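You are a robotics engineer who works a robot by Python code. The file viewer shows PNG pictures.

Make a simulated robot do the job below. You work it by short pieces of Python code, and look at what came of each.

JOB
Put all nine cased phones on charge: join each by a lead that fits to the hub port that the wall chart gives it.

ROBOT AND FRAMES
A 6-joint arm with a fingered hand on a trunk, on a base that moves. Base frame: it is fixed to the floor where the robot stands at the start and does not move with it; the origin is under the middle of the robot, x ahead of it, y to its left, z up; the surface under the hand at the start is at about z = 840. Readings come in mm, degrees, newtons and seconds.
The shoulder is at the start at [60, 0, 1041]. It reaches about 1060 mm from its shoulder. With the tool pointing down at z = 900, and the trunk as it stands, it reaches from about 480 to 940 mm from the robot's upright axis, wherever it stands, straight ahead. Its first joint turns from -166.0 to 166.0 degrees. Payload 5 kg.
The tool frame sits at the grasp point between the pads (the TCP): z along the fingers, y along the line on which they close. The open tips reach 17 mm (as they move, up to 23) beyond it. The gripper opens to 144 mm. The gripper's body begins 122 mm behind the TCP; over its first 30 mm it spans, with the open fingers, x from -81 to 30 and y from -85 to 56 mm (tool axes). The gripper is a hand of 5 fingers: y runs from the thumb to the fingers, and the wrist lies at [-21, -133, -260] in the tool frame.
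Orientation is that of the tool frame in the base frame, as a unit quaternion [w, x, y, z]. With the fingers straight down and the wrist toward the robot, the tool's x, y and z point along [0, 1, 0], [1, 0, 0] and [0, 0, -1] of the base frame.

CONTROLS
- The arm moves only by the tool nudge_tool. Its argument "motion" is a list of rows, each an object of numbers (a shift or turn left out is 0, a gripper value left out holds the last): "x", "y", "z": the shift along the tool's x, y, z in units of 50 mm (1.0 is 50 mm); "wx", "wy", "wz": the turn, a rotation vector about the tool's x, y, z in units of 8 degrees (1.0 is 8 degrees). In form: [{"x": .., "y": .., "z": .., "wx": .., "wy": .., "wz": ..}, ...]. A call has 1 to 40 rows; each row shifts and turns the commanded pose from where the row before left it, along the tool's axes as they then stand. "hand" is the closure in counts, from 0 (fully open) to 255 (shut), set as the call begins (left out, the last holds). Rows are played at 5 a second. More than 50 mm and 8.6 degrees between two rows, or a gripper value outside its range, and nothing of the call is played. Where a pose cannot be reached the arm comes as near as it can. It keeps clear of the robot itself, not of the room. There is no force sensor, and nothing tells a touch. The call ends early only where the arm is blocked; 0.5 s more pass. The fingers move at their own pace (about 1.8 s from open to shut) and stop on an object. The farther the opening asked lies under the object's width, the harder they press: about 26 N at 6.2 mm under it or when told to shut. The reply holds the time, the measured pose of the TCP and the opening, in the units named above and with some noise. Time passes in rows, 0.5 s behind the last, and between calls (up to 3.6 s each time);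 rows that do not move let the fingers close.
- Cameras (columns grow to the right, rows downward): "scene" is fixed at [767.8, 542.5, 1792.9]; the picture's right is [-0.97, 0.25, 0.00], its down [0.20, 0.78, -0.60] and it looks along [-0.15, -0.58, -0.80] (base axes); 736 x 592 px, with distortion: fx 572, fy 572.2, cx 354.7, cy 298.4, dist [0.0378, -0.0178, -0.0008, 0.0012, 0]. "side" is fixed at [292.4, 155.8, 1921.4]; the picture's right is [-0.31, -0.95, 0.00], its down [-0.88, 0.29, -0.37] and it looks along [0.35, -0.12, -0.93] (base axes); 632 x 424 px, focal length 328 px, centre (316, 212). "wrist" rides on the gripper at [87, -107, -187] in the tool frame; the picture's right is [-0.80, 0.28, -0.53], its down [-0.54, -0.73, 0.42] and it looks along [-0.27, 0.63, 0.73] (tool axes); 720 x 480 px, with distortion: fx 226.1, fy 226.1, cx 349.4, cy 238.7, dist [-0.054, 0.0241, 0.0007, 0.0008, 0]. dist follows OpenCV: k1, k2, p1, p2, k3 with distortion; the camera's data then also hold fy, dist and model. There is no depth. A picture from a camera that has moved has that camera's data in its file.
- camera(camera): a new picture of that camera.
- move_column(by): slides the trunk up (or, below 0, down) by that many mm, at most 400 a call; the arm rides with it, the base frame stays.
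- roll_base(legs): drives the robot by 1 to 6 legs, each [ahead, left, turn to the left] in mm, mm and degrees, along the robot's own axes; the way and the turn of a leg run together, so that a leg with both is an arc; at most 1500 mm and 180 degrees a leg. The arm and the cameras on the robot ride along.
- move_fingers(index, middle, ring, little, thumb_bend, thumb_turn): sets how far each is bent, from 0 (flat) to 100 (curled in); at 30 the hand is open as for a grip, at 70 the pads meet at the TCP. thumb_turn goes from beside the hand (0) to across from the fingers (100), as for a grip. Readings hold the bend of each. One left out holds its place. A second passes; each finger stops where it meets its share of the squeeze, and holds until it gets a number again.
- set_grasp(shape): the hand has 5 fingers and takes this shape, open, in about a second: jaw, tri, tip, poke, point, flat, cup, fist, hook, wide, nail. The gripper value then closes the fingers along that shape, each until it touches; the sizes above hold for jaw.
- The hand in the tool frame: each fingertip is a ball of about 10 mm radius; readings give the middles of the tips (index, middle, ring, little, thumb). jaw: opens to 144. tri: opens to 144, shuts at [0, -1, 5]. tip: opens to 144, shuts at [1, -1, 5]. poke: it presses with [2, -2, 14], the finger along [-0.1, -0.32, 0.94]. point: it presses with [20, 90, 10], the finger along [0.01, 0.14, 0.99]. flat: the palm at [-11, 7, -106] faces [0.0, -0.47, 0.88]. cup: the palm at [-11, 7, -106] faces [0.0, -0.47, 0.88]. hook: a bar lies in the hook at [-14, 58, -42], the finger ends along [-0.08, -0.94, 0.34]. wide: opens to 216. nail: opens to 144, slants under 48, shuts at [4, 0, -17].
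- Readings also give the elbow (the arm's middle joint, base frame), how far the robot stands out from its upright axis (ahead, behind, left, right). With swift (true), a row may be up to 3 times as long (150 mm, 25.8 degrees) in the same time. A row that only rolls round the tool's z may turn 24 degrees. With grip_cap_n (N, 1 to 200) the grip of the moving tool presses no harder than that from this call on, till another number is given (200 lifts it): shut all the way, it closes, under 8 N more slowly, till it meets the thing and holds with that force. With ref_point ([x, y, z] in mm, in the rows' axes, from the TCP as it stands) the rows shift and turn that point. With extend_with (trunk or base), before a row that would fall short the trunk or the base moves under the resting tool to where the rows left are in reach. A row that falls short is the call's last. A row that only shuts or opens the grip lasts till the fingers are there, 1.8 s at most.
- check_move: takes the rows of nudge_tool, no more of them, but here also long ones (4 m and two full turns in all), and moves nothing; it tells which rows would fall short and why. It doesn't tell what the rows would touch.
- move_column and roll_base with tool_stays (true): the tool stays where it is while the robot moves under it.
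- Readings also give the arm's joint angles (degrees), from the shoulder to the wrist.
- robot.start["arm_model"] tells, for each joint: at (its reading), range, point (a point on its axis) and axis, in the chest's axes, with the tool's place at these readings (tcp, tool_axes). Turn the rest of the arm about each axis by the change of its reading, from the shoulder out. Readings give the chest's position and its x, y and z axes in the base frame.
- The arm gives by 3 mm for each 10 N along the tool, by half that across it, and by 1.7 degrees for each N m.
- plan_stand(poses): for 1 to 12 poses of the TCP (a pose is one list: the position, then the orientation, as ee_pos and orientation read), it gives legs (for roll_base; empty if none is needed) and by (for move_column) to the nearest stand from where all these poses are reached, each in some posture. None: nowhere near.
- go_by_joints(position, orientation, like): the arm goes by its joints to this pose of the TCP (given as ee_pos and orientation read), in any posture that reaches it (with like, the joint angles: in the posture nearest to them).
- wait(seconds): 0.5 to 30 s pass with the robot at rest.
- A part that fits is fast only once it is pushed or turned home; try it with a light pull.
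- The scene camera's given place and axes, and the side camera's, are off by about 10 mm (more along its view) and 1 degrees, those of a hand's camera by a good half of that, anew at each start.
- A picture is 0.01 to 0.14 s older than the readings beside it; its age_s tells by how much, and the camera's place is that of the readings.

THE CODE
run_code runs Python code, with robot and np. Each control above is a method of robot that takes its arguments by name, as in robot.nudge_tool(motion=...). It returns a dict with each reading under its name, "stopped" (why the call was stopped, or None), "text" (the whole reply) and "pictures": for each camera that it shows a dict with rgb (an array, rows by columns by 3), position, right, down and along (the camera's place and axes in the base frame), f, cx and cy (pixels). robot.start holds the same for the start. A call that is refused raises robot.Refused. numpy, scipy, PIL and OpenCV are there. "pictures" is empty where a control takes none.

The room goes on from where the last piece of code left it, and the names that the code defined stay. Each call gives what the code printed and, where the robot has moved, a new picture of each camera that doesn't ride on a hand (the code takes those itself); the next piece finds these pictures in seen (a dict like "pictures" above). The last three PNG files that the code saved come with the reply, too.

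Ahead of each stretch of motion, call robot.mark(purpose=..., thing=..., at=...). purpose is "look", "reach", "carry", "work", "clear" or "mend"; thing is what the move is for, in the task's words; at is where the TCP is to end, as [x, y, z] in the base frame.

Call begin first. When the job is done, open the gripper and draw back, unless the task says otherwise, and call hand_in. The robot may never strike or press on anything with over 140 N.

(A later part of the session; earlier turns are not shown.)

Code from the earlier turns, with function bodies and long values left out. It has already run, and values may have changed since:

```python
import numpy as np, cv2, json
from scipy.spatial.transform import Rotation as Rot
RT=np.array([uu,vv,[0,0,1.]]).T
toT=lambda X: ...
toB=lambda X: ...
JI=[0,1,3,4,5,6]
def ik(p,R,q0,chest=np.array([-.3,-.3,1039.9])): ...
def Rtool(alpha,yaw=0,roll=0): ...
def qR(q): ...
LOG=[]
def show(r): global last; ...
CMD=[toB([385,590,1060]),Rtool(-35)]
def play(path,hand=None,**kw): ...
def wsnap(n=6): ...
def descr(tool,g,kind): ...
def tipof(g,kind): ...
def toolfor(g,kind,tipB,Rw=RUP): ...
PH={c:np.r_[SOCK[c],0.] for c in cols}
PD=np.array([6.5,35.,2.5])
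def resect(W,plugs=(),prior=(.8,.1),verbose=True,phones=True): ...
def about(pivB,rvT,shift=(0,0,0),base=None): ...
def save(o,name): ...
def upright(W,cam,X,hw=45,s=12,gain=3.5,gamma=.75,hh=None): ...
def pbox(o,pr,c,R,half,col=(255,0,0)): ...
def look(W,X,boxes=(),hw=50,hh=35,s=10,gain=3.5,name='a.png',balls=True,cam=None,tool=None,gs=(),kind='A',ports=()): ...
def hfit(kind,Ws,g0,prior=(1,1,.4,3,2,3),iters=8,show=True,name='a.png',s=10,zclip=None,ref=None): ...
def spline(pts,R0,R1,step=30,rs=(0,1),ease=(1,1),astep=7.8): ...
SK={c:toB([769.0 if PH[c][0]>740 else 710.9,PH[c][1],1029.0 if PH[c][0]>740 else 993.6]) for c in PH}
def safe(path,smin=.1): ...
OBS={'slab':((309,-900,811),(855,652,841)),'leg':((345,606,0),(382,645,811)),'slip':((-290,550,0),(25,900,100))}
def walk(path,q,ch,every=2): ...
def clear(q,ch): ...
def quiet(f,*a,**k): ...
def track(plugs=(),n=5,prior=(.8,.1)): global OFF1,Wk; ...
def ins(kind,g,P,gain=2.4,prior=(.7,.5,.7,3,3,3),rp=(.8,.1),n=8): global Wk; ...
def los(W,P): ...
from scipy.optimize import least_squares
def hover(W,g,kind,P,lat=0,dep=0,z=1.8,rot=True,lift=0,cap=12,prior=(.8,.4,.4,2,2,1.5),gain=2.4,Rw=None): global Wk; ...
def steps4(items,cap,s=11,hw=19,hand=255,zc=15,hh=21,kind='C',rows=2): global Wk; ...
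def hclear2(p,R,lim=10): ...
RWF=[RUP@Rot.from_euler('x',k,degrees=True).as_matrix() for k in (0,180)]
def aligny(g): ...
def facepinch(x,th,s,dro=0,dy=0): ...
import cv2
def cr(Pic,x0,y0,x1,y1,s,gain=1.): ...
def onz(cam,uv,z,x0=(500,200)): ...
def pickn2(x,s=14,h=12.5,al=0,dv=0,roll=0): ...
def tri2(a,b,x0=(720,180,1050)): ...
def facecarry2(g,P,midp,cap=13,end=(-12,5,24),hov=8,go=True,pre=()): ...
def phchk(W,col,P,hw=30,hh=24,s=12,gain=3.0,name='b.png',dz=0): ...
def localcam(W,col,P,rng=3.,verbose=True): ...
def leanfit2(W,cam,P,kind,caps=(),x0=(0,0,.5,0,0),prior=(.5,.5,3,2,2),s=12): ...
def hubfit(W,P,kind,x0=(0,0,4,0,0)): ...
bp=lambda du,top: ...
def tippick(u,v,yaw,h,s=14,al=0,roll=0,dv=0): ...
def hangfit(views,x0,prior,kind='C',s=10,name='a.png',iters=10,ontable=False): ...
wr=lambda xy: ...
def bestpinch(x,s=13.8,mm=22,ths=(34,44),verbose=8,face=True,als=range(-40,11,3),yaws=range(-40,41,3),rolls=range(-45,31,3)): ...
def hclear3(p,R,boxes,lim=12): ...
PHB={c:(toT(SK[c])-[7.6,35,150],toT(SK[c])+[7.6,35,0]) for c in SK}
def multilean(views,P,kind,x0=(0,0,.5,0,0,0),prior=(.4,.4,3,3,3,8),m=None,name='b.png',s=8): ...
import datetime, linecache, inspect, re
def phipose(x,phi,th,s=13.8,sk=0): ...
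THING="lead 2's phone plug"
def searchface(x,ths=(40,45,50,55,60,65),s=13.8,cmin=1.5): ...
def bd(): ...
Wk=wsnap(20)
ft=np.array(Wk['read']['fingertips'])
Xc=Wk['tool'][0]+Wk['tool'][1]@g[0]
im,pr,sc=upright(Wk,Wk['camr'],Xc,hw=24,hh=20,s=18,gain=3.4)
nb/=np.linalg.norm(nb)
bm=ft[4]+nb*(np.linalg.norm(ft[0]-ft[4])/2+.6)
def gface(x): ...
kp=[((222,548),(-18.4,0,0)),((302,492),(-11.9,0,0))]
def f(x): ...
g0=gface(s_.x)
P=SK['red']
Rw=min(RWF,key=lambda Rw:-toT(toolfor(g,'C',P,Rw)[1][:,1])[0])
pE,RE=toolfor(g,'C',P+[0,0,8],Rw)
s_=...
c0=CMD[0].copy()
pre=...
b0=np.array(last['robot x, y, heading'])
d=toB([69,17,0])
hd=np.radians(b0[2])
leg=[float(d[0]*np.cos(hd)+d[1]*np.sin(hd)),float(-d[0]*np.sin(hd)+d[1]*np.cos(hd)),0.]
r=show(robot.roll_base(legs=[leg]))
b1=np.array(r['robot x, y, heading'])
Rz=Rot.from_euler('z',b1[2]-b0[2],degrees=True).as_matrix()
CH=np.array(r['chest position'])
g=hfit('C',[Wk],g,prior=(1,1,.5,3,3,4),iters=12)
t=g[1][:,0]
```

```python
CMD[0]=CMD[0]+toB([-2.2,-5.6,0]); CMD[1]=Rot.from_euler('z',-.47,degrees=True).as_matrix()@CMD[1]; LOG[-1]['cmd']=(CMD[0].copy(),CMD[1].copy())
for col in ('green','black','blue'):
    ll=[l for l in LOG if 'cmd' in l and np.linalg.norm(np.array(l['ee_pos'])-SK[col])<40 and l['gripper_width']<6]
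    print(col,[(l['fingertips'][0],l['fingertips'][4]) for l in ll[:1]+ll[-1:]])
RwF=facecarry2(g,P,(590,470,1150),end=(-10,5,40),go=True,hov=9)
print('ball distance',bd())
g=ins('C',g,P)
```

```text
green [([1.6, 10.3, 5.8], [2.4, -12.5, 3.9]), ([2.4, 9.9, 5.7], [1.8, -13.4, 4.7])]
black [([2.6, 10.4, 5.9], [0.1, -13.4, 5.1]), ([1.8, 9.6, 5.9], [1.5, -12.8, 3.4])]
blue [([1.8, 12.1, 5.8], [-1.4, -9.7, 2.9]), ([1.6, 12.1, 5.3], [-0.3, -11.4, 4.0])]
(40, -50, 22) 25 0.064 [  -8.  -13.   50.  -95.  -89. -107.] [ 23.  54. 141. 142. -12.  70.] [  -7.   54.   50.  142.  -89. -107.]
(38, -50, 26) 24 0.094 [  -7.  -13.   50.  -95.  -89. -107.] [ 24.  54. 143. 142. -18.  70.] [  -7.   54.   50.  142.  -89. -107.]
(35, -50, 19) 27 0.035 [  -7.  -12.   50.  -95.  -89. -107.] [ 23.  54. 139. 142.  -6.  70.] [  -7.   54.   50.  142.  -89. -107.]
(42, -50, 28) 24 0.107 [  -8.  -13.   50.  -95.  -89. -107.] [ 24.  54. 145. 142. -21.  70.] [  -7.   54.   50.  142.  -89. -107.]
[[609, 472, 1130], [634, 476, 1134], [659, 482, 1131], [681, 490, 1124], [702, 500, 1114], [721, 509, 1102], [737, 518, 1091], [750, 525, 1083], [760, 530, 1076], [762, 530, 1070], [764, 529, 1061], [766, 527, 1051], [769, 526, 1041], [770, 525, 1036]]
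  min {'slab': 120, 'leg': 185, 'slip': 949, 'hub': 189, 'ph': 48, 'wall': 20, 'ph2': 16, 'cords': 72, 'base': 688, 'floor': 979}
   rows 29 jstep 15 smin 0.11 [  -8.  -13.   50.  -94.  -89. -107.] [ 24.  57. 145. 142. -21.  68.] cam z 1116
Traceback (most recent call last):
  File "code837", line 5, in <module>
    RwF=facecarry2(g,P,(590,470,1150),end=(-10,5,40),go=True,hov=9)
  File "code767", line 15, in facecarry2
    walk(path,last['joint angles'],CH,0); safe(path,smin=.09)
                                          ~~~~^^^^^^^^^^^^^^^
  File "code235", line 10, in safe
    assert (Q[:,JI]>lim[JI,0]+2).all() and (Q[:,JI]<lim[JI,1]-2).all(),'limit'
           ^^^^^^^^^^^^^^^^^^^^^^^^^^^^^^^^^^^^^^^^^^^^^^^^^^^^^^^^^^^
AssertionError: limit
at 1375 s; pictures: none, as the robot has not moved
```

```python
RwF=facecarry2(g,P,(612,490,1152),end=(-10,5,40),go=True,hov=9)
print('ball distance',bd())
g=ins('C',g,P)
```

```text
(40, -50, 22) 25 0.064 [  -8.   -9.   50.  -95.  -89. -107.] [ 23.  54. 138. 142. -11.  70.] [  -7.   54.   50.  142.  -89. -107.]
(38, -50, 26) 24 0.095 [  -7.   -9.   50.  -95.  -89. -107.] [ 23.  54. 139. 142. -17.  70.] [  -7.   54.   50.  142.  -89. -107.]
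(35, -50, 19) 26 0.035 [  -7.   -8.   50.  -95.  -89. -107.] [ 23.  54. 135. 142.  -6.  70.] [  -7.   54.   50.  142.  -89. -107.]
(42, -50, 28) 24 0.109 [  -8.   -9.   50.  -95.  -89. -107.] [ 23.  54. 141. 142. -20.  70.] [  -7.   54.   50.  142.  -89. -107.]
[[627, 492, 1131], [651, 494, 1135], [673, 498, 1134], [693, 503, 1127], [710, 509, 1117], [726, 515, 1105], [740, 521, 1094], [751, 526, 1084], [760, 530, 1076], [762, 530, 1070], [764, 529, 1061], [766, 527, 1051], [769, 526, 1041], [770, 525, 1036]]
  min {'slab': 120, 'leg': 185, 'slip': 950, 'hub': 186, 'ph': 48, 'wall': 20, 'ph2': 16, 'cords': 68, 'base': 688, 'floor': 979}
   rows 29 jstep 15 smin 0.11 [  -8.   -9.   50.  -94.  -89. -107.] [ 23.  57. 141. 142. -20.  69.] cam z 1116
t 1382.2 T [ 769.859  529.142 1062.3  ] alpha 8.0 y [ 0.987 -0.02   0.158] w 3.4 stop None q [-6.1, 56.1, 0.0, 52.3, 139.1, -85.7, -104.4] chest [117.6, 180.5, 1169.0]
   n 30 cmd [ 770.872  530.206 1060.697] meas-cmd [-1.013 -1.064  1.603] rot [ 0.001 -0.107  0.236] tips [2.3, 10.1, 6.3] [1.1, -11.7, 3.7]
ball distance 22.0
resect n 4 9 cost 85/223 d [-0.92  -0.018 -0.723 -0.041  0.017 -0.029] tool [ 770.504  528.803 1061.868] -cmd [-0.368 -1.403  1.17 ] rot [-0.193 -0.189  0.142]
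hfit d [ 0.342 -0.042  0.252 -1.069  3.647  2.671] cost 1.20 tip [14.161 -3.086 20.146] balls [ 0.9 -2.  11.4] [  1.5  -3.1 -10.5]
   centre [ 770.016  524.016 1055.727] tip [ 771.252  524.803 1037.386] axis [-6.7 -4.3 99.7] wide [ -1.5 -99.9  -4.4]
   tip-target [ 2.25 -0.1   8.39]
at 1382 s; pictures: scene, side, a.png, b.png
```

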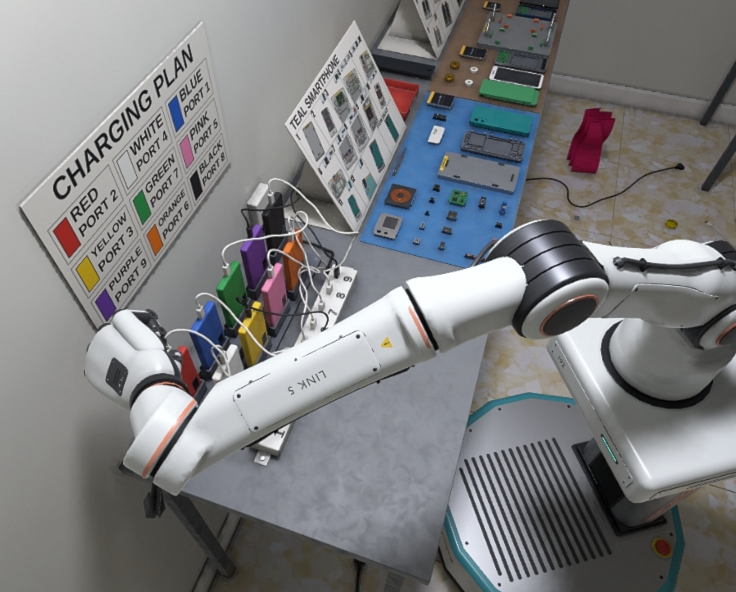

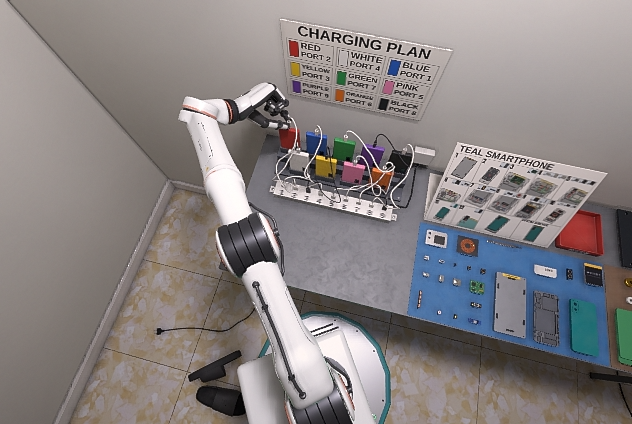

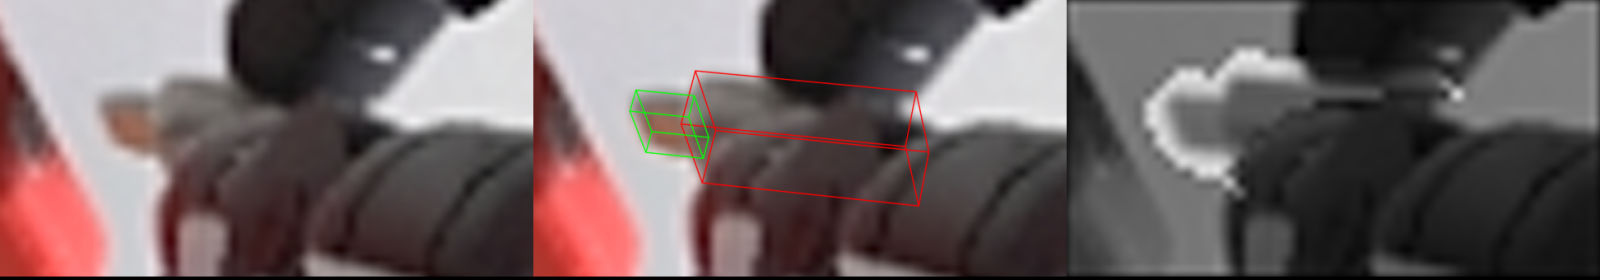

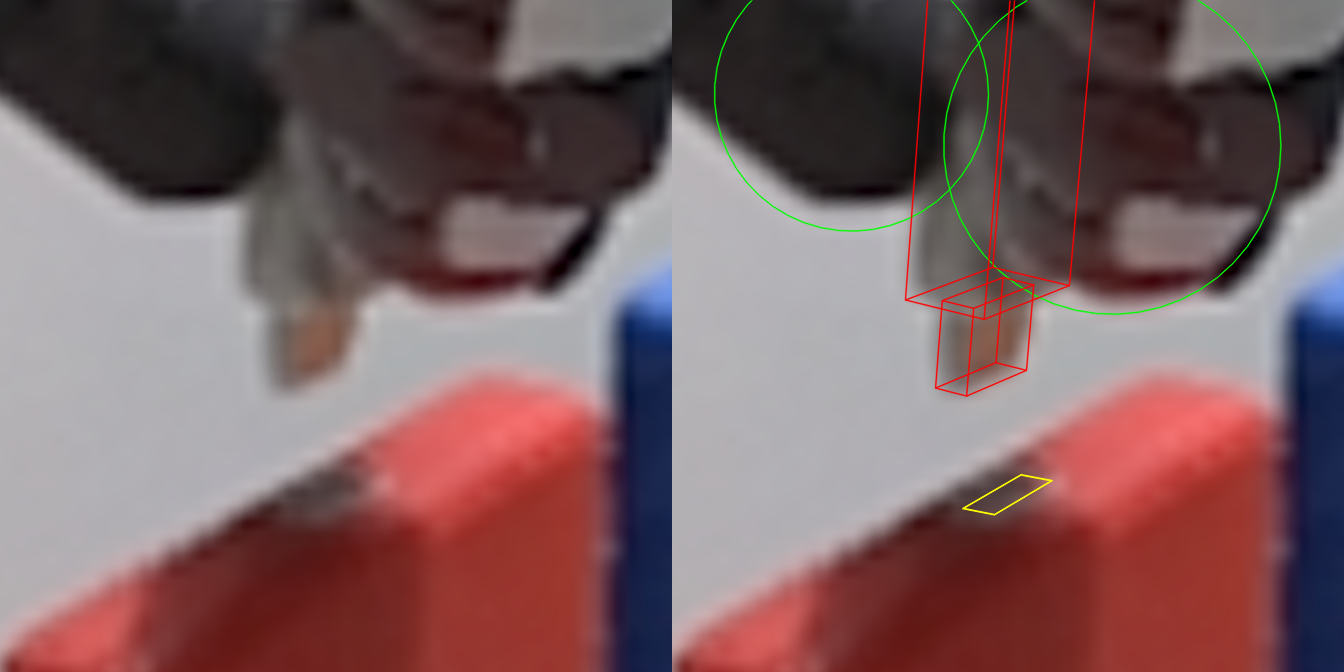

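```python
Wk=wsnap(24); resect(Wk); Wr0=Wk
cl,Xs=localcam(Wk,'red',P,rng=1.5,verbose=True); print(toT(cl.pos-Wk['camr'].pos).round(2))
print('socket px global',np.ravel(Wk['camr'].proj(P)).round(2),'local',np.ravel(cl.proj(P)).round(2), 'los',los(Wk,P), toT(Wk['camr'].pos-P))
ims=[]
for c_ in (Wk['camr'],):
    im,pr,sc=upright(Wk,c_,P+[0,0,-8],hw=42,hh=30,s=13,gain=2.4); o=im.copy()
    for q_ in pr(Xs): cv2.circle(o,(int(q_[0]),int(q_[1])),2,(0,255,255),-1)
    pbox(o,pr,P,RT,np.array([1.3,4.2,0]),(255,255,0)); ims+= [im,o]
save(np.vstack(ims),'a.png')
```

```text
resect n 4 9 cost 85/223 d [-0.923 -0.013 -0.724 -0.041  0.017 -0.03 ] tool [ 770.501  528.803 1061.865] -cmd [-0.371 -1.403  1.168] rot [-0.193 -0.189  0.142]
red 38 d [-0.39  0.09  1.03] res [ 0.1 -0.2  0.  -0.1  0.   0.2 -0.2 -0.1 -0.2  0.1 -0.3 -0.1 -0.1  0.   0.   0.   0.1  0.  -0.   0.   0.   0.1  0.1  0.1 -0.1 -0.1 -0.1 -0.1 -0.1 -0.1 -0.1
 -0.1 -0.  -0.  -0.   0.   0.   0. ]
[ 0.56 -0.73 -0.62]
socket px global [324.49 287.48] local [324.75 287.61] los (array([ 0.497, -0.868,  0.   ]), array([-0.868, -0.497,  0.   ])) [-115.669  201.738   82.802]
at 1382 s; pictures: a.png
```

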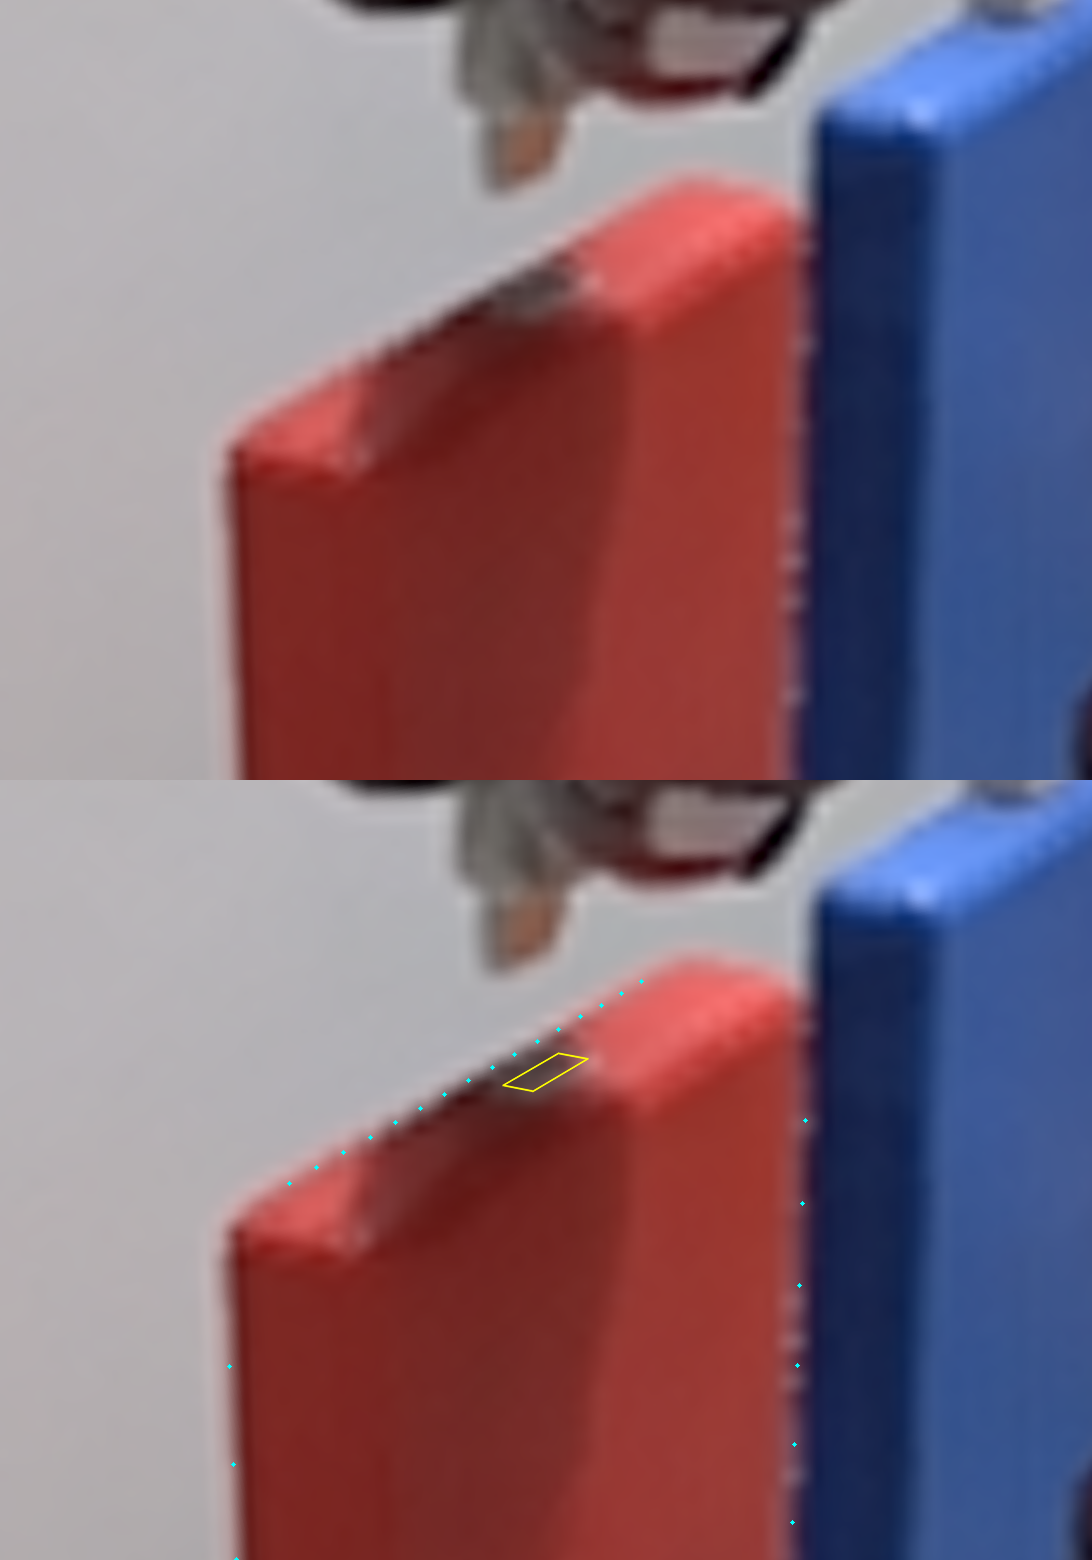

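```python
g=hfit('C',[Wk],g,prior=(.6,.4,.3,1.5,2,2),iters=8,show=False)
print(np.mean([r_['fingertips'][0] for r_ in Wk['reads']],0),np.mean([r_['fingertips'][4] for r_ in Wk['reads']],0))
g=hover(Wk,g,'C',P,z=2.3,cap=13,Rw=RwF,prior=(.5,.3,.3,1,1.5,1.5))
ft=np.array(Wk['read']['fingertips']); print(ft[0],ft[4],'balls',toT(Wk['tool'][0]+Wk['tool'][1]@ft[0]-P).round(1),toT(Wk['tool'][0]+Wk['tool'][1]@ft[4]-P).round(1))
```

```text
hfit d [ 0.135  0.034 -0.027 -0.254  0.278  0.196] cost 1.00 tip [14.087 -3.011 20.038] balls [ 0.7 -2.1 11.4] [  1.4  -3.1 -10.5]
Traceback (most recent call last):
  File "code840", line 2, in <module>
    print(np.mean([r_['fingertips'][0] for r_ in Wk['reads']],0),np.mean([r_['fingertips'][4] for r_ in Wk['reads']],0))
                   ~~^^^^^^^^^^^^^^
KeyError: 'fingertips'
at 1382 s; pictures: none, as the robot has not moved
```

```python
g=hover(Wk,g,'C',P,z=2.3,cap=13,Rw=RwF,prior=(.5,.3,.3,1,1.5,1.5))
ft=np.array(Wk['read']['fingertips']); print(ft[0],ft[4],'balls',toT(Wk['tool'][0]+Wk['tool'][1]@ft[0]-P).round(1),toT(Wk['tool'][0]+Wk['tool'][1]@ft[4]-P).round(1))
```

```text
rows 3 jstep 4 smin 0.20 [  -6.   59.   46.  141.  -89. -111.] [  -6.   60.   48.  143.  -87. -108.] cam z 1109
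t 1383.1 T [ 769.242  530.648 1055.9  ] alpha 4.6 y [ 0.997 -0.001  0.08 ] w 3.4 stop None q [-6.0, 59.3, 0.0, 47.0, 142.8, -88.3, -110.9] chest [117.8, 180.6, 1169.0]
   n 3 cmd [ 770.215  531.418 1054.259] meas-cmd [-0.973 -0.769  1.641] rot [ 0.162  0.31  -0.119] tips [2.3, 10.1, 6.3] [1.1, -11.7, 3.7]
resect n 5 9 cost 83/225 d [-0.573 -0.636 -0.332 -0.127  0.072  0.019] tool [ 768.847  529.721 1055.205] -cmd [-1.368 -1.697  0.945] rot [-0.046  0.218 -0.094]
hfit d [ 0.034  0.016 -0.016 -0.077  0.329  0.26 ] cost 1.07 tip [14.112 -2.918 19.971] balls [ 0.6 -2.1 11.5] [  1.4  -3.1 -10.5]
   centre [ 767.924  524.605 1049.507] tip [ 767.901  524.73  1031.107] axis [  0.1  -0.7 100. ] wide [  -0.6 -100.    -0.7]
   tip-target [-1.1  -0.17  2.11] lat 1.04 dep -0.40 w 3.4
[ 2.3 10.1  6.3] [  1.1 -11.7   3.7] balls [10.4  1.8 21.1] [-11.5   2.9  21.9]
at 1383 s; pictures: scene, side, a.png
```

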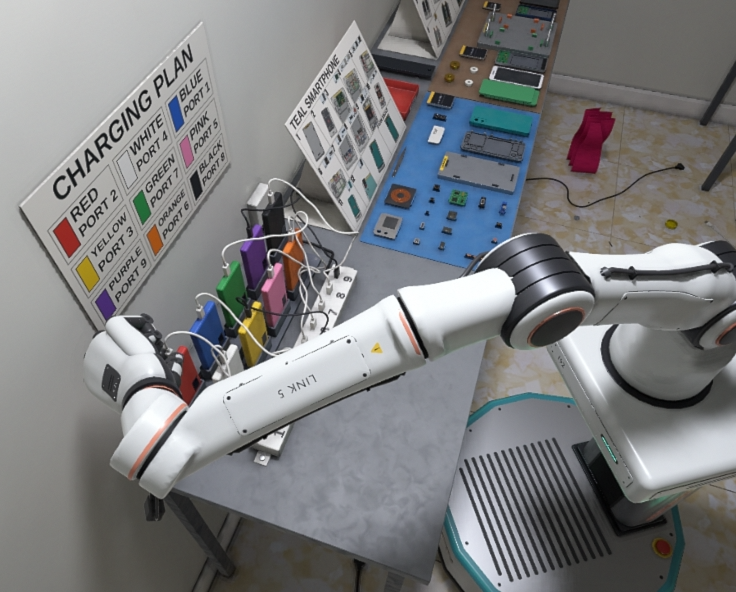

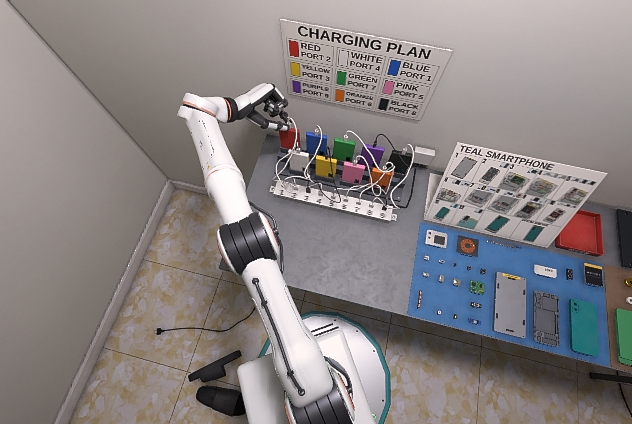

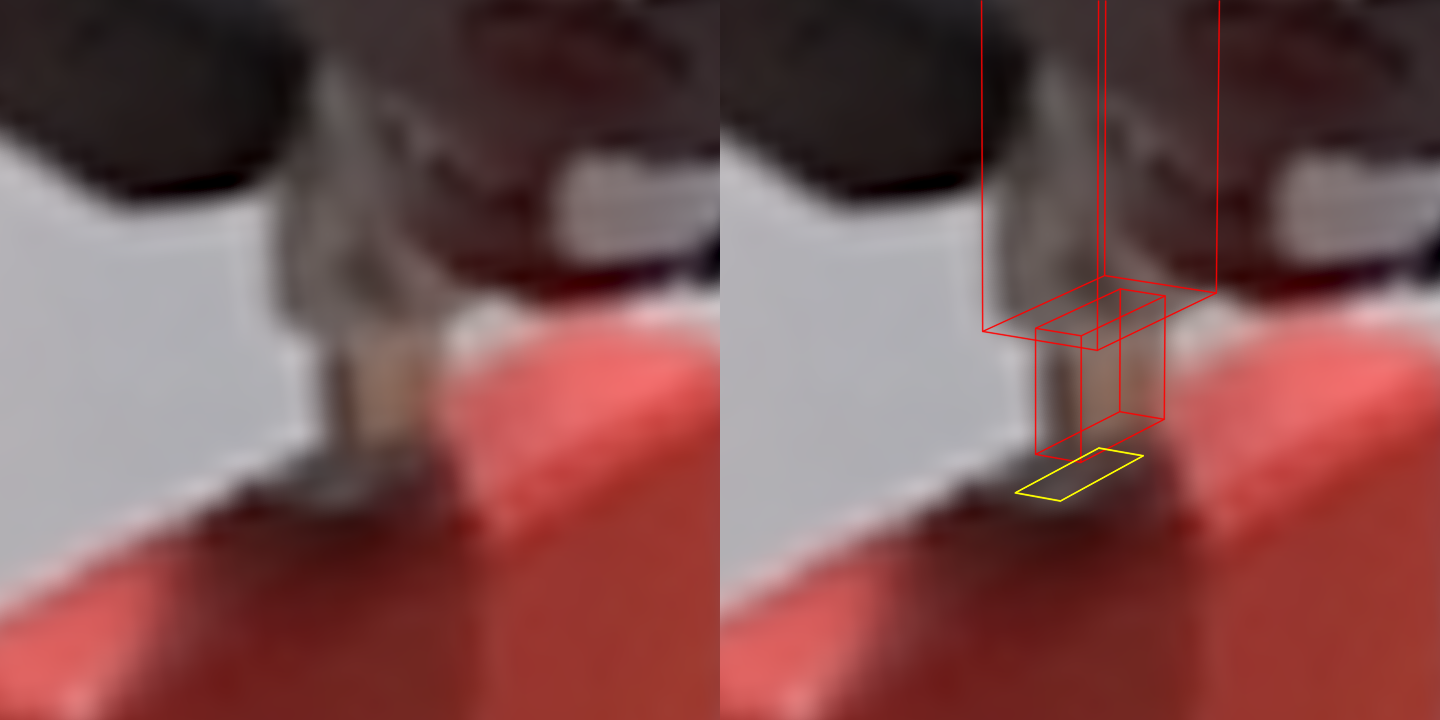

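```python
def tipcheck(g):
    t=Wk['tool'][0]+Wk['tool'][1]@tipof(g,'C')-P
    cl,Xs=localcam(Wk,'red',P,rng=1.5,verbose=False); dl=cl.pos-Wk['camr'].pos; d,rt=los(Wk,P)
    print('global',toT(t).round(2),'local',toT(t+dl).round(2),'lat',round(toT(t)@rt,2),round(toT(t+dl)@rt,2))
tipcheck(g)
pp=(CMD[0]+toB([1.15,.3,-.6]),CMD[1].copy())
robot.mark(purpose='work',thing=THING,at=list(pp[0])); play([pp]*2,hand=255,grip_cap_n=13)
Wk=wsnap(24); resect(Wk); g=hfit('C',[Wk],g,prior=(.4,.3,.3,1,1,1),s=12,iters=8,zclip=P[2],show=False); descr(Wk['tool'],g,'C'); tipcheck(g)
look(Wk,P+[0,0,6],hw=18,hh=18,s=20,gain=3.0,gs=[g],tool=Wk['tool'],cam=Wk['camr'],ports=[P],name='a.png',kind='C',balls=False)
ft=np.array(Wk['read']['fingertips']); print(ft[0],ft[4],'balls',toT(Wk['tool'][0]+Wk['tool'][1]@ft[0]-P).round(1),toT(Wk['tool'][0]+Wk['tool'][1]@ft[4]-P).round(1))
```

```text
global [-1.1  -0.17  2.11] local [-0.18 -1.4   1.33] lat 1.04 0.85
t 1383.6 T [ 769.44   530.895 1054.3  ] alpha 4.6 y [ 0.997 -0.001  0.08 ] w 3.4 stop None q [-5.9, 59.7, 0.0, 46.3, 142.9, -88.4, -111.1] chest [117.7, 180.5, 1169.0]
   n 2 cmd [ 771.365  531.718 1053.659] meas-cmd [-1.925 -0.822  0.641] rot [ 0.162  0.31  -0.119] tips [2.3, 10.1, 6.3] [1.1, -11.7, 3.7]
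resect n 5 9 cost 87/226 d [-1.294 -0.33   0.301 -0.084  0.141  0.039] tool [ 770.473  530.34  1054.671] -cmd [-0.892 -1.378  1.012] rot [ 0.014  0.163 -0.07 ]
hfit d [ 0.009  0.004 -0.039 -0.039  0.221  0.091] cost 1.08 tip [14.125 -2.885 19.947] balls [ 0.5 -2.2 11.5] [  1.4  -3.1 -10.4]
   centre [ 769.518  525.226 1048.976] tip [ 769.584  525.4   1030.577] axis [ -0.4  -0.9 100. ] wide [  -0.6 -100.    -0.9]
global [0.58 0.5  1.58] local [ 1.65 -1.11  0.51] lat -0.76 -0.89
[ 2.3 10.1  6.3] [  1.1 -11.7   3.7] balls [12.   2.4 20.5] [-9.9  3.5 21.4]
at 1384 s; pictures: scene, side, a.png
```

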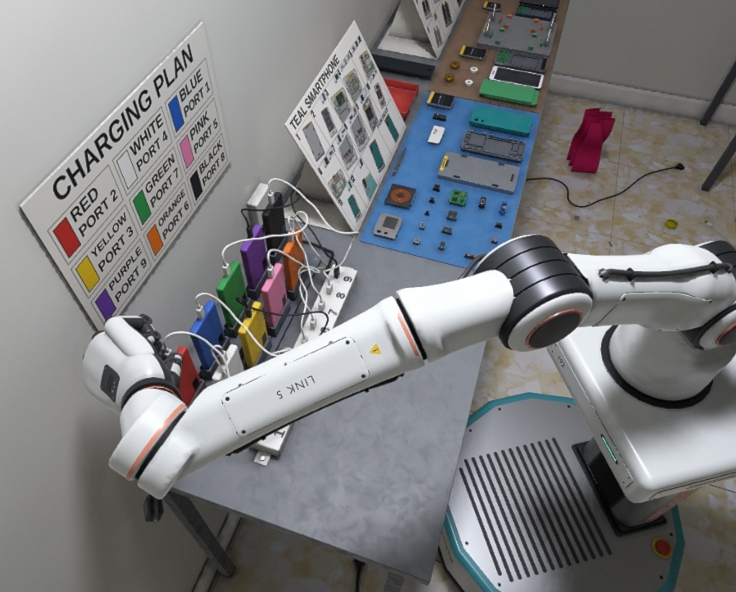

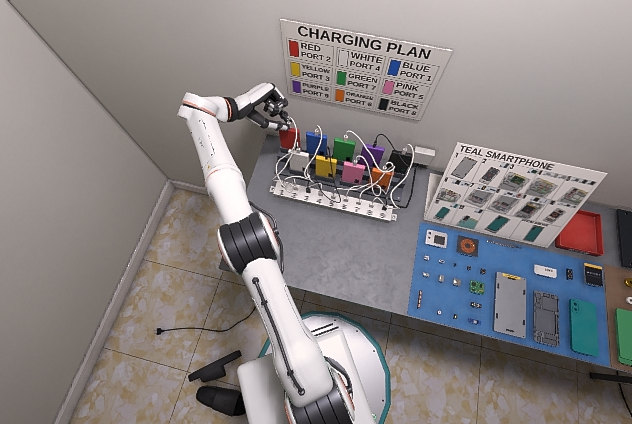

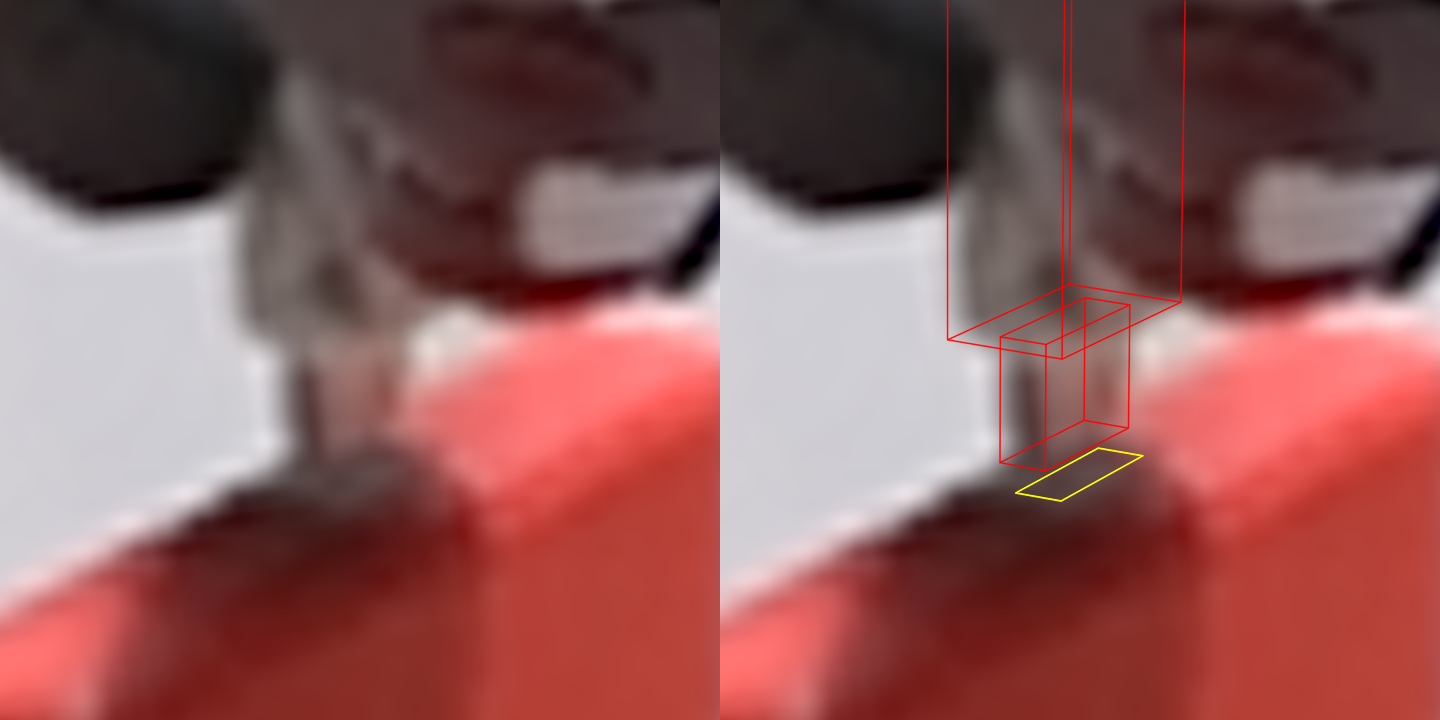

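```python
p0,R0=CMD[0].copy(),CMD[1].copy(); piv=P.copy()
robot.mark(purpose='work',thing=THING,at=list(p0+[0,0,-16]))
steps4([((-.4,-.35,-.8),(0,0,0)),((-.4,-.35,-2.4),(0,0,0)),((-.4,-.35,-4),(0,0,0))],13,s=15,hw=17,hh=18,zc=10,rows=1)
g2=hfit('C',[Wk],g,prior=(.6,.5,.4,1.5,2,2),s=12,iters=8,zclip=P[2],show=False); descr(Wk['tool'],g2,'C'); tipcheck(g2)
```

```text
(-0.4, -0.35, -0.8) (0, 0, 0) t 1384.4 z 1054.1 lag [-1.1 -1.6  1.3] w 3.4 [ 2.3 10.1  6.3] [  1.1 -11.7   3.7] balls [11.4  1.9 20. ] [-10.5   2.9  20.8]
(-0.4, -0.35, -2.4) (0, 0, 0) t 1384.8 z 1054.0 lag [-0.9 -1.5  2.7] w 3.4 [ 2.3 10.1  6.3] [  1.1 -11.7   3.7] balls [11.6  1.9 19.9] [-10.3   3.   20.7]
(-0.4, -0.35, -4) (0, 0, 0) t 1385.3 z 1053.6 lag [-0.8 -1.4  3.9] w 3.4 [ 2.3 10.1  6.3] [ -0.5 -11.7   4.4] balls [11.7  2.  19.5] [-10.3   1.5  21. ]
hfit d [ 0.501  0.238 -0.088 -0.27  -0.714 -0.313] cost 1.24 tip [13.509 -3.164 19.839] balls [ 0.2 -2.5 11.6] [  1.5  -1.7 -10.4]
   centre [ 769.141  524.603 1048.377] tip [ 769.003  524.669 1029.978] axis [  0.8  -0.4 100. ] wide [  -1.  -100.    -0.3]
global [ 0.   -0.23  0.98] local [ 1.15 -1.8  -0.15] lat 0.11 -0.11
at 1385 s; pictures: scene, side, a.png
```

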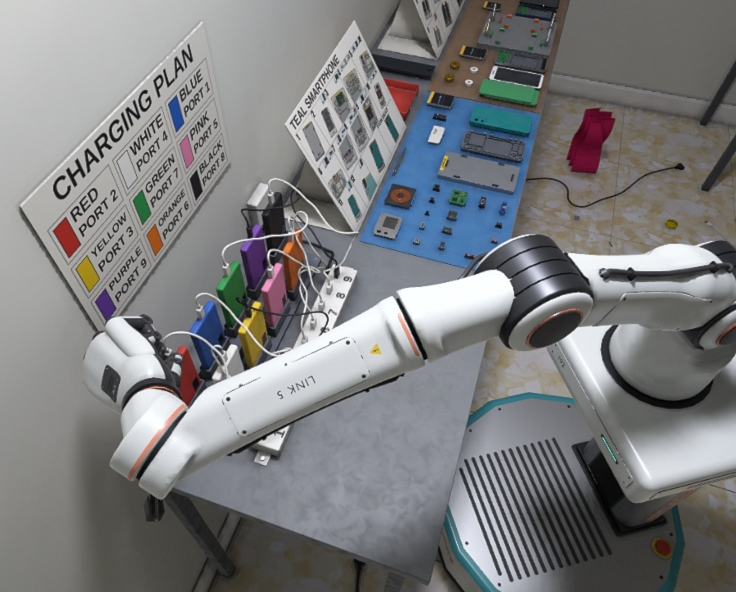

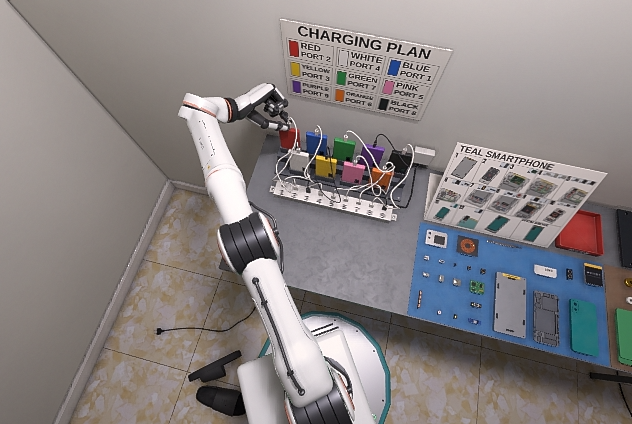

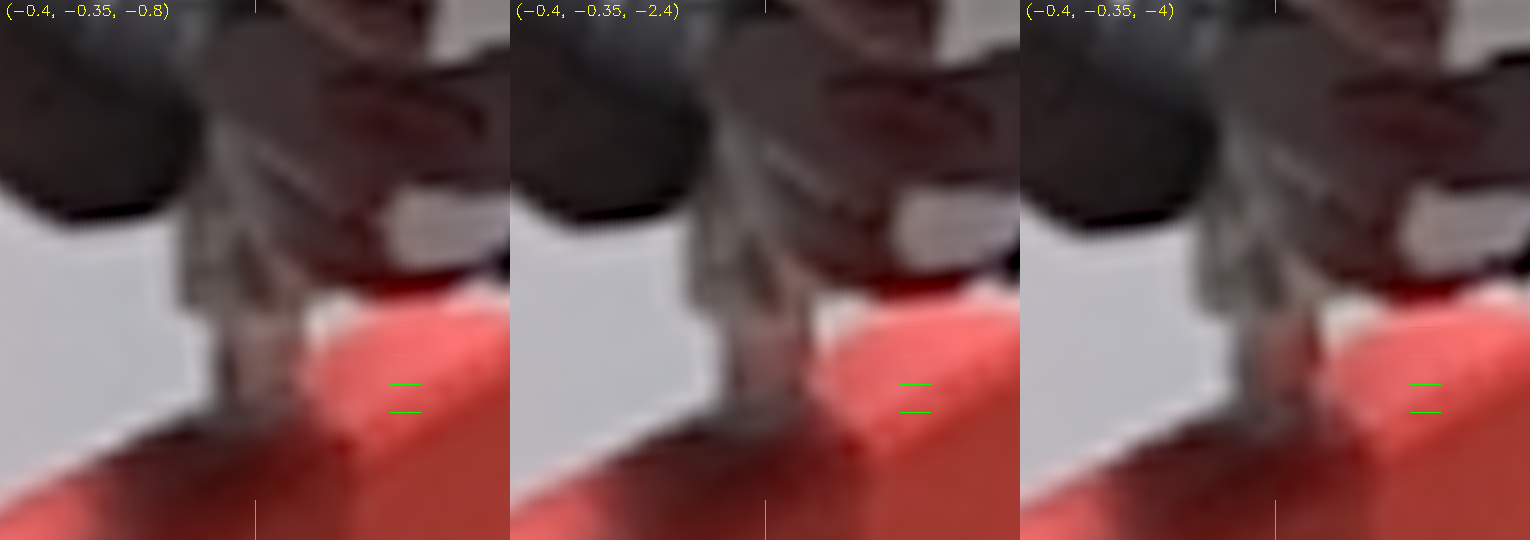

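```python
quiet(play,[about(piv,(0,0,0),(-.4,-.35,.6),(p0,R0)),about(piv,(0,0,0),(-1.3,1.1,.6),(p0,R0))],hand=255,grip_cap_n=13)
steps4([((-1.3,1.1,-.3),(0,0,0)),((-1.3,1.1,-2.0),(0,0,0)),((-1.3,1.1,-3.4),(0,0,0))],13,s=15,hw=17,hh=18,zc=10,rows=1)
g2=hfit('C',[Wk],g2,prior=(.6,.5,.4,1.5,2,2),s=12,iters=8,zclip=P[2],show=False); descr(Wk['tool'],g2,'C'); tipcheck(g2)
```

```text
(-1.3, 1.1, -0.3) (0, 0, 0) t 1386.6 z 1055.0 lag [-0.8 -2.   1.6] w 3.3 [ 2.3 10.1  6.3] [ -0.5 -11.7   4.4] balls [10.8  2.9 20.9] [-11.2   2.4  22.4]
(-1.3, 1.1, -2.0) (0, 0, 0) t 1387.1 z 1053.7 lag [-0.7 -1.9  2. ] w 3.3 [ 2.3 10.1  6.3] [ -0.5 -11.7   4.4] balls [10.9  3.  19.6] [-11.1   2.4  21.1]
(-1.3, 1.1, -3.4) (0, 0, 0) t 1387.6 z 1053.3 lag [-0.7 -1.8  3. ] w 3.3 [ 2.3 10.1  6.3] [ -0.5 -11.7   4.4] balls [11.   3.1 19.2] [-11.    2.5  20.7]
hfit d [ 0.134  0.082 -0.044 -0.108 -0.311 -0.288] cost 1.01 tip [13.284 -3.297 19.866] balls [ 0.1 -2.6 11.6] [  1.3  -1.7 -10.4]
   centre [ 768.321  525.549 1048.226] tip [ 768.091  525.536 1029.828] axis [  1.2   0.1 100. ] wide [  -1.2 -100.     0.1]
global [-0.91  0.64  0.83] local [ 0.3  -0.87 -0.46] lat 0.47 0.17
at 1388 s; pictures: scene, side, a.png
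```

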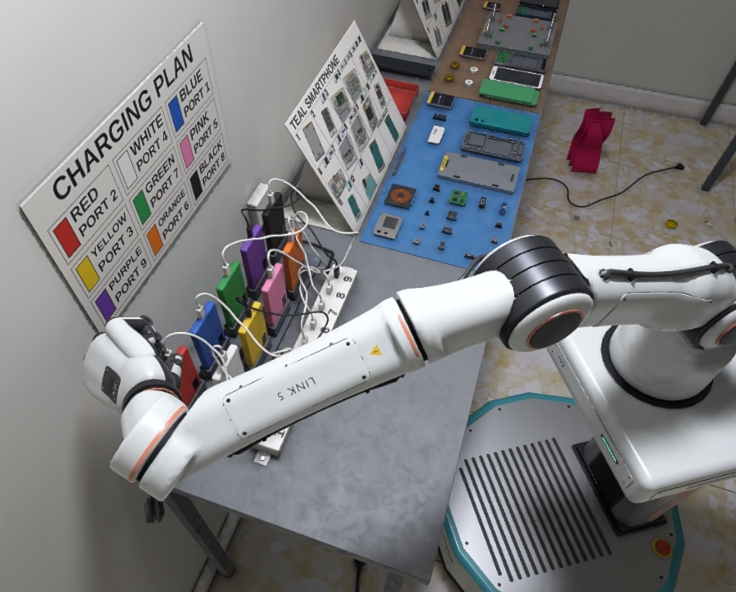

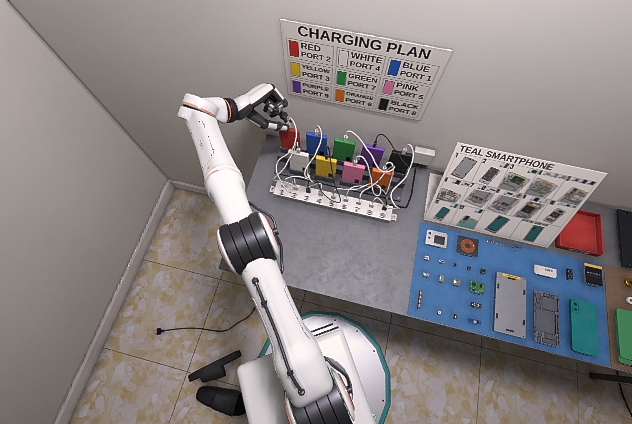

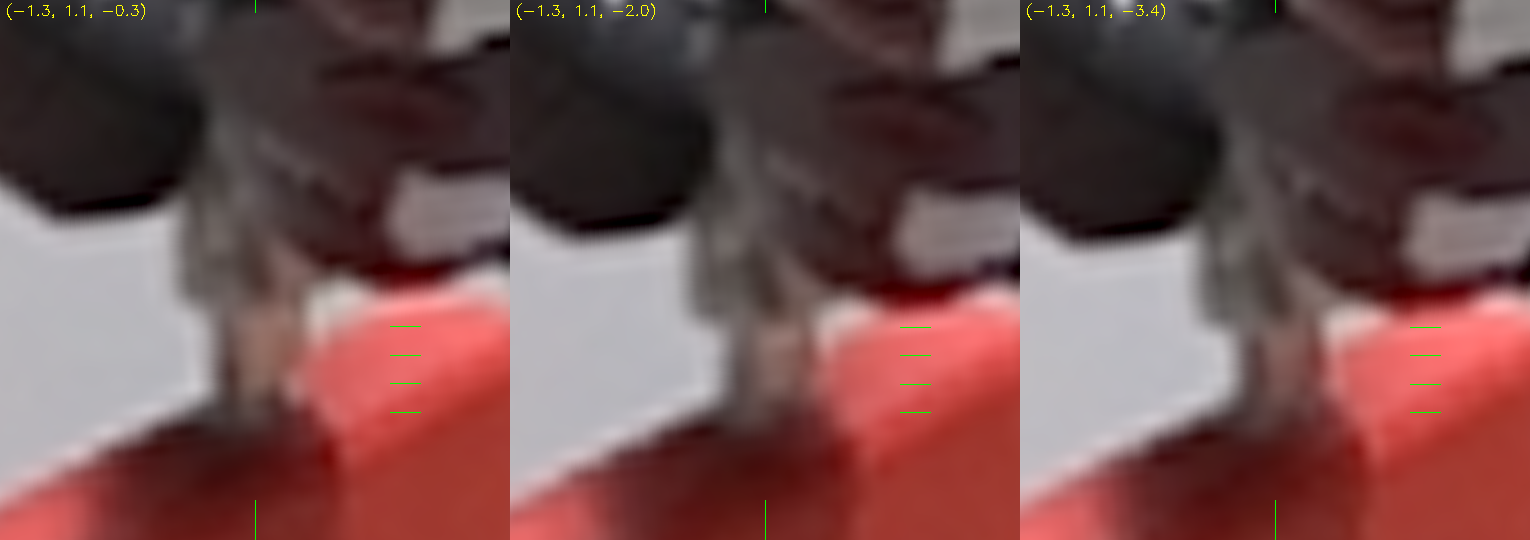

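```python
for col in ('green','black','blue','red'):
    ll=[l for l in LOG if 'cmd' in l and np.linalg.norm(np.array(l['ee_pos'])-SK[col])<34 and l['gripper_width']<6]
    print(col)
    for l in ll[:17]:
        R_=qR(l['orientation']); bm_=(np.array(l['fingertips'][0])+l['fingertips'][4])/2
        print('  ',l['t'],'cmd',toT(l['cmd'][0]-SK[col]).round(1),'lag',toT(np.array(l['ee_pos'])-l['cmd'][0]).round(1),'ballmid',toT(np.array(l['ee_pos'])+R_@bm_-SK[col]).round(1))
print(PH['red'],PH['blue'],PH['green'],PD,[toT(SK[c]).round(1) for c in ('red','blue','green')])
Wk=wsnap(30); resect(Wk)
look(Wk,P+[0,0,4],hw=16,hh=14,s=26,gain=3.6,gs=[g2],tool=Wk['tool'],cam=Wk['camr'],ports=[P],name='a.png',kind='C',balls=False)
```

```text
green
   1181.8 cmd [ 1.8  3.3 25.1] lag [-1.3  0.2  0.9] ballmid [-0.4  1.7 21.1]
   1182.5 cmd [ 1.8  3.3 23.1] lag [-0.7 -1.2  2.6] ballmid [ 0.1  0.3 20.8]
   1183.0 cmd [ 1.8  3.3 21.1] lag [ 1.4 -1.8  3.5] ballmid [ 2.4 -0.4 20.1]
   1183.5 cmd [ 1.8  3.3 19.1] lag [-0.5  0.8  4. ] ballmid [ 1.2  1.6 18.9]
   1184.0 cmd [ 1.8  3.3 17.1] lag [-0.2  0.2  5.2] ballmid [ 1.3  1.9 17.4]
   1184.7 cmd [ 1.8  3.3 15.6] lag [-0.2  0.   7.1] ballmid [ 1.9  1.4 18.5]
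   1185.3 cmd [ 1.8  3.3 14.1] lag [0.2 1.4 7.3] ballmid [ 2.2  2.4 17.4]
   1185.9 cmd [ 0.5  2.5 13.6] lag [0.5 1.  7.4] ballmid [ 1.2  1.2 17. ]
   1186.6 cmd [-0.4  2.1 12.6] lag [1.1 1.  8.3] ballmid [ 0.1  0.9 16.6]
   1187.1 cmd [-0.8  1.9 11.1] lag [1.  0.3 6.9] ballmid [-0.  -0.2 13.1]
   1187.9 cmd [-0.8  1.9  9.6] lag [0.9 0.6 8. ] ballmid [-0.6  0.4 12.9]
   1188.4 cmd [-0.8  1.9  8.1] lag [2.3 3.2 8.8] ballmid [ 0.9  3.  12.2]
   1189.1 cmd [ 0.6  3.5 16.1] lag [ 1.  -1.1  2.3] ballmid [ 0.   0.4 13.1]
black
   1229.3 cmd [ 1.   4.5 30.7] lag [-0.7 -0.8  1.1] ballmid [-0.5  1.3 26.6]
   1230.4 cmd [ 1.1  4.7 26.3] lag [ 0.5 -0.3 -0.1] ballmid [ 0.5  1.7 21.2]
   1231.5 cmd [ 0.9  5.  23.8] lag [0.4 0.1 1.5] ballmid [ 0.8  2.3 20.3]
   1232.5 cmd [ 0.9  5.  21.3] lag [-1.   0.4  4.4] ballmid [-0.6  2.7 20.7]
   1233.6 cmd [ 0.9  5.  18.8] lag [ 0.8 -0.2  3.7] ballmid [ 2.1  0.9 18.2]
   1234.4 cmd [-0.2  4.1 18.1] lag [0.8 1.6 5.2] ballmid [ 1.   1.7 19. ]
   1235.4 cmd [-0.9  3.5 16.8] lag [1.5 1.7 6.5] ballmid [ 0.9  1.2 19. ]
   1236.0 cmd [-1.1  3.3 15.3] lag [1.9 1.9 7.3] ballmid [ 1.2  1.2 18.3]
   1236.9 cmd [-1.7  3.1 14. ] lag [1.  1.7 8.5] ballmid [-0.2  1.2 17.8]
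   1237.5 cmd [-2.   3.  12.6] lag [0.5 1.3 5. ] ballmid [-0.9  1.3 12.8]
   1238.1 cmd [-2.   3.  11.1] lag [0.4 1.3 6.5] ballmid [-1.   1.4 12.8]
   1238.7 cmd [-1.1  3.1  9.8] lag [0.2 1.  7.4] ballmid [-0.7  0.7 12.4]
   1239.4 cmd [-0.9  3.1  8.3] lag [ 0.7 -0.5  9.6] ballmid [-0.1 -0.1 12.8]
   1240.3 cmd [-0.1  4.5 17.1] lag [-0.9 -1.   1. ] ballmid [-2.3  1.6 13.5]
blue
   1320.2 cmd [-1.9  1.8  9.8] lag [ 1.1 -1.5  7.8] ballmid [ 0.7 -2.4 14.3]
   1320.7 cmd [-2.1  2.1  8.4] lag [ 1.3 -1.3  8.9] ballmid [ 0.6 -2.  14. ]
   1321.2 cmd [-2.3  2.1  6.4] lag [ 1.3 -0.3  9. ] ballmid [-1.1 -1.1 11.4]
   1321.9 cmd [-1.5  2.1 15. ] lag [ 0.7 -0.   2.1] ballmid [-0.2 -0.5 13.2]
red
   1382.2 cmd [ 1.9  5.3 31.7] lag [-1.  -1.1  1.6] ballmid [ 0.8  2.  28.5]
   1383.1 cmd [ 1.2  6.5 25.3] lag [-1.  -0.8  1.6] ballmid [-0.2  3.3 22.2]
   1383.6 cmd [ 2.4  6.8 24.7] lag [-1.9 -0.8  0.6] ballmid [ 0.   3.5 20.6]
   1384.4 cmd [ 2.   6.5 23.9] lag [-1.1 -0.3  0.3] ballmid [ 0.4  3.7 19.5]
   1384.8 cmd [ 2.   6.5 22.3] lag [-1.1 -0.4  1.7] ballmid [ 0.5  3.6 19.3]
   1385.3 cmd [ 2.   6.5 20.7] lag [-0.1 -0.4  4.4] ballmid [ 1.5  2.8 20.7]
   1386.1 cmd [ 1.1  7.9 25.3] lag [-0.7 -2.1  1.5] ballmid [-0.1  2.5 22.4]
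   1386.6 cmd [ 1.1  7.9 24.4] lag [-1.2 -0.6  0.8] ballmid [-0.6  4.  20.8]
   1387.1 cmd [ 1.1  7.9 22.7] lag [-0.  -1.9  0.9] ballmid [ 0.6  2.7 19.2]
   1387.6 cmd [ 1.1  7.9 21.3] lag [ 0.  -1.6  1.9] ballmid [ 0.7  3.  18.8]
[ 769.171  524.898 1028.79     0.187] [ 769.1   430.85 1029.      0.  ] [ 768.647  336.952 1029.631    0.104] [ 7.628 35.012  5.086] [array([ 769. ,  524.9, 1029. ]), array([ 769. ,  430.8, 1029. ]), array([ 769.,  337., 1029.])]
resect n 7 9 cost 92/227 d [-0.601  0.092  0.794 -0.083  0.046 -0.019] tool [ 769.397  530.982 1053.297] -cmd [-0.668 -1.836  3.037] rot [ 0.03   0.052 -0.017]
at 1388 s; pictures: a.png
```

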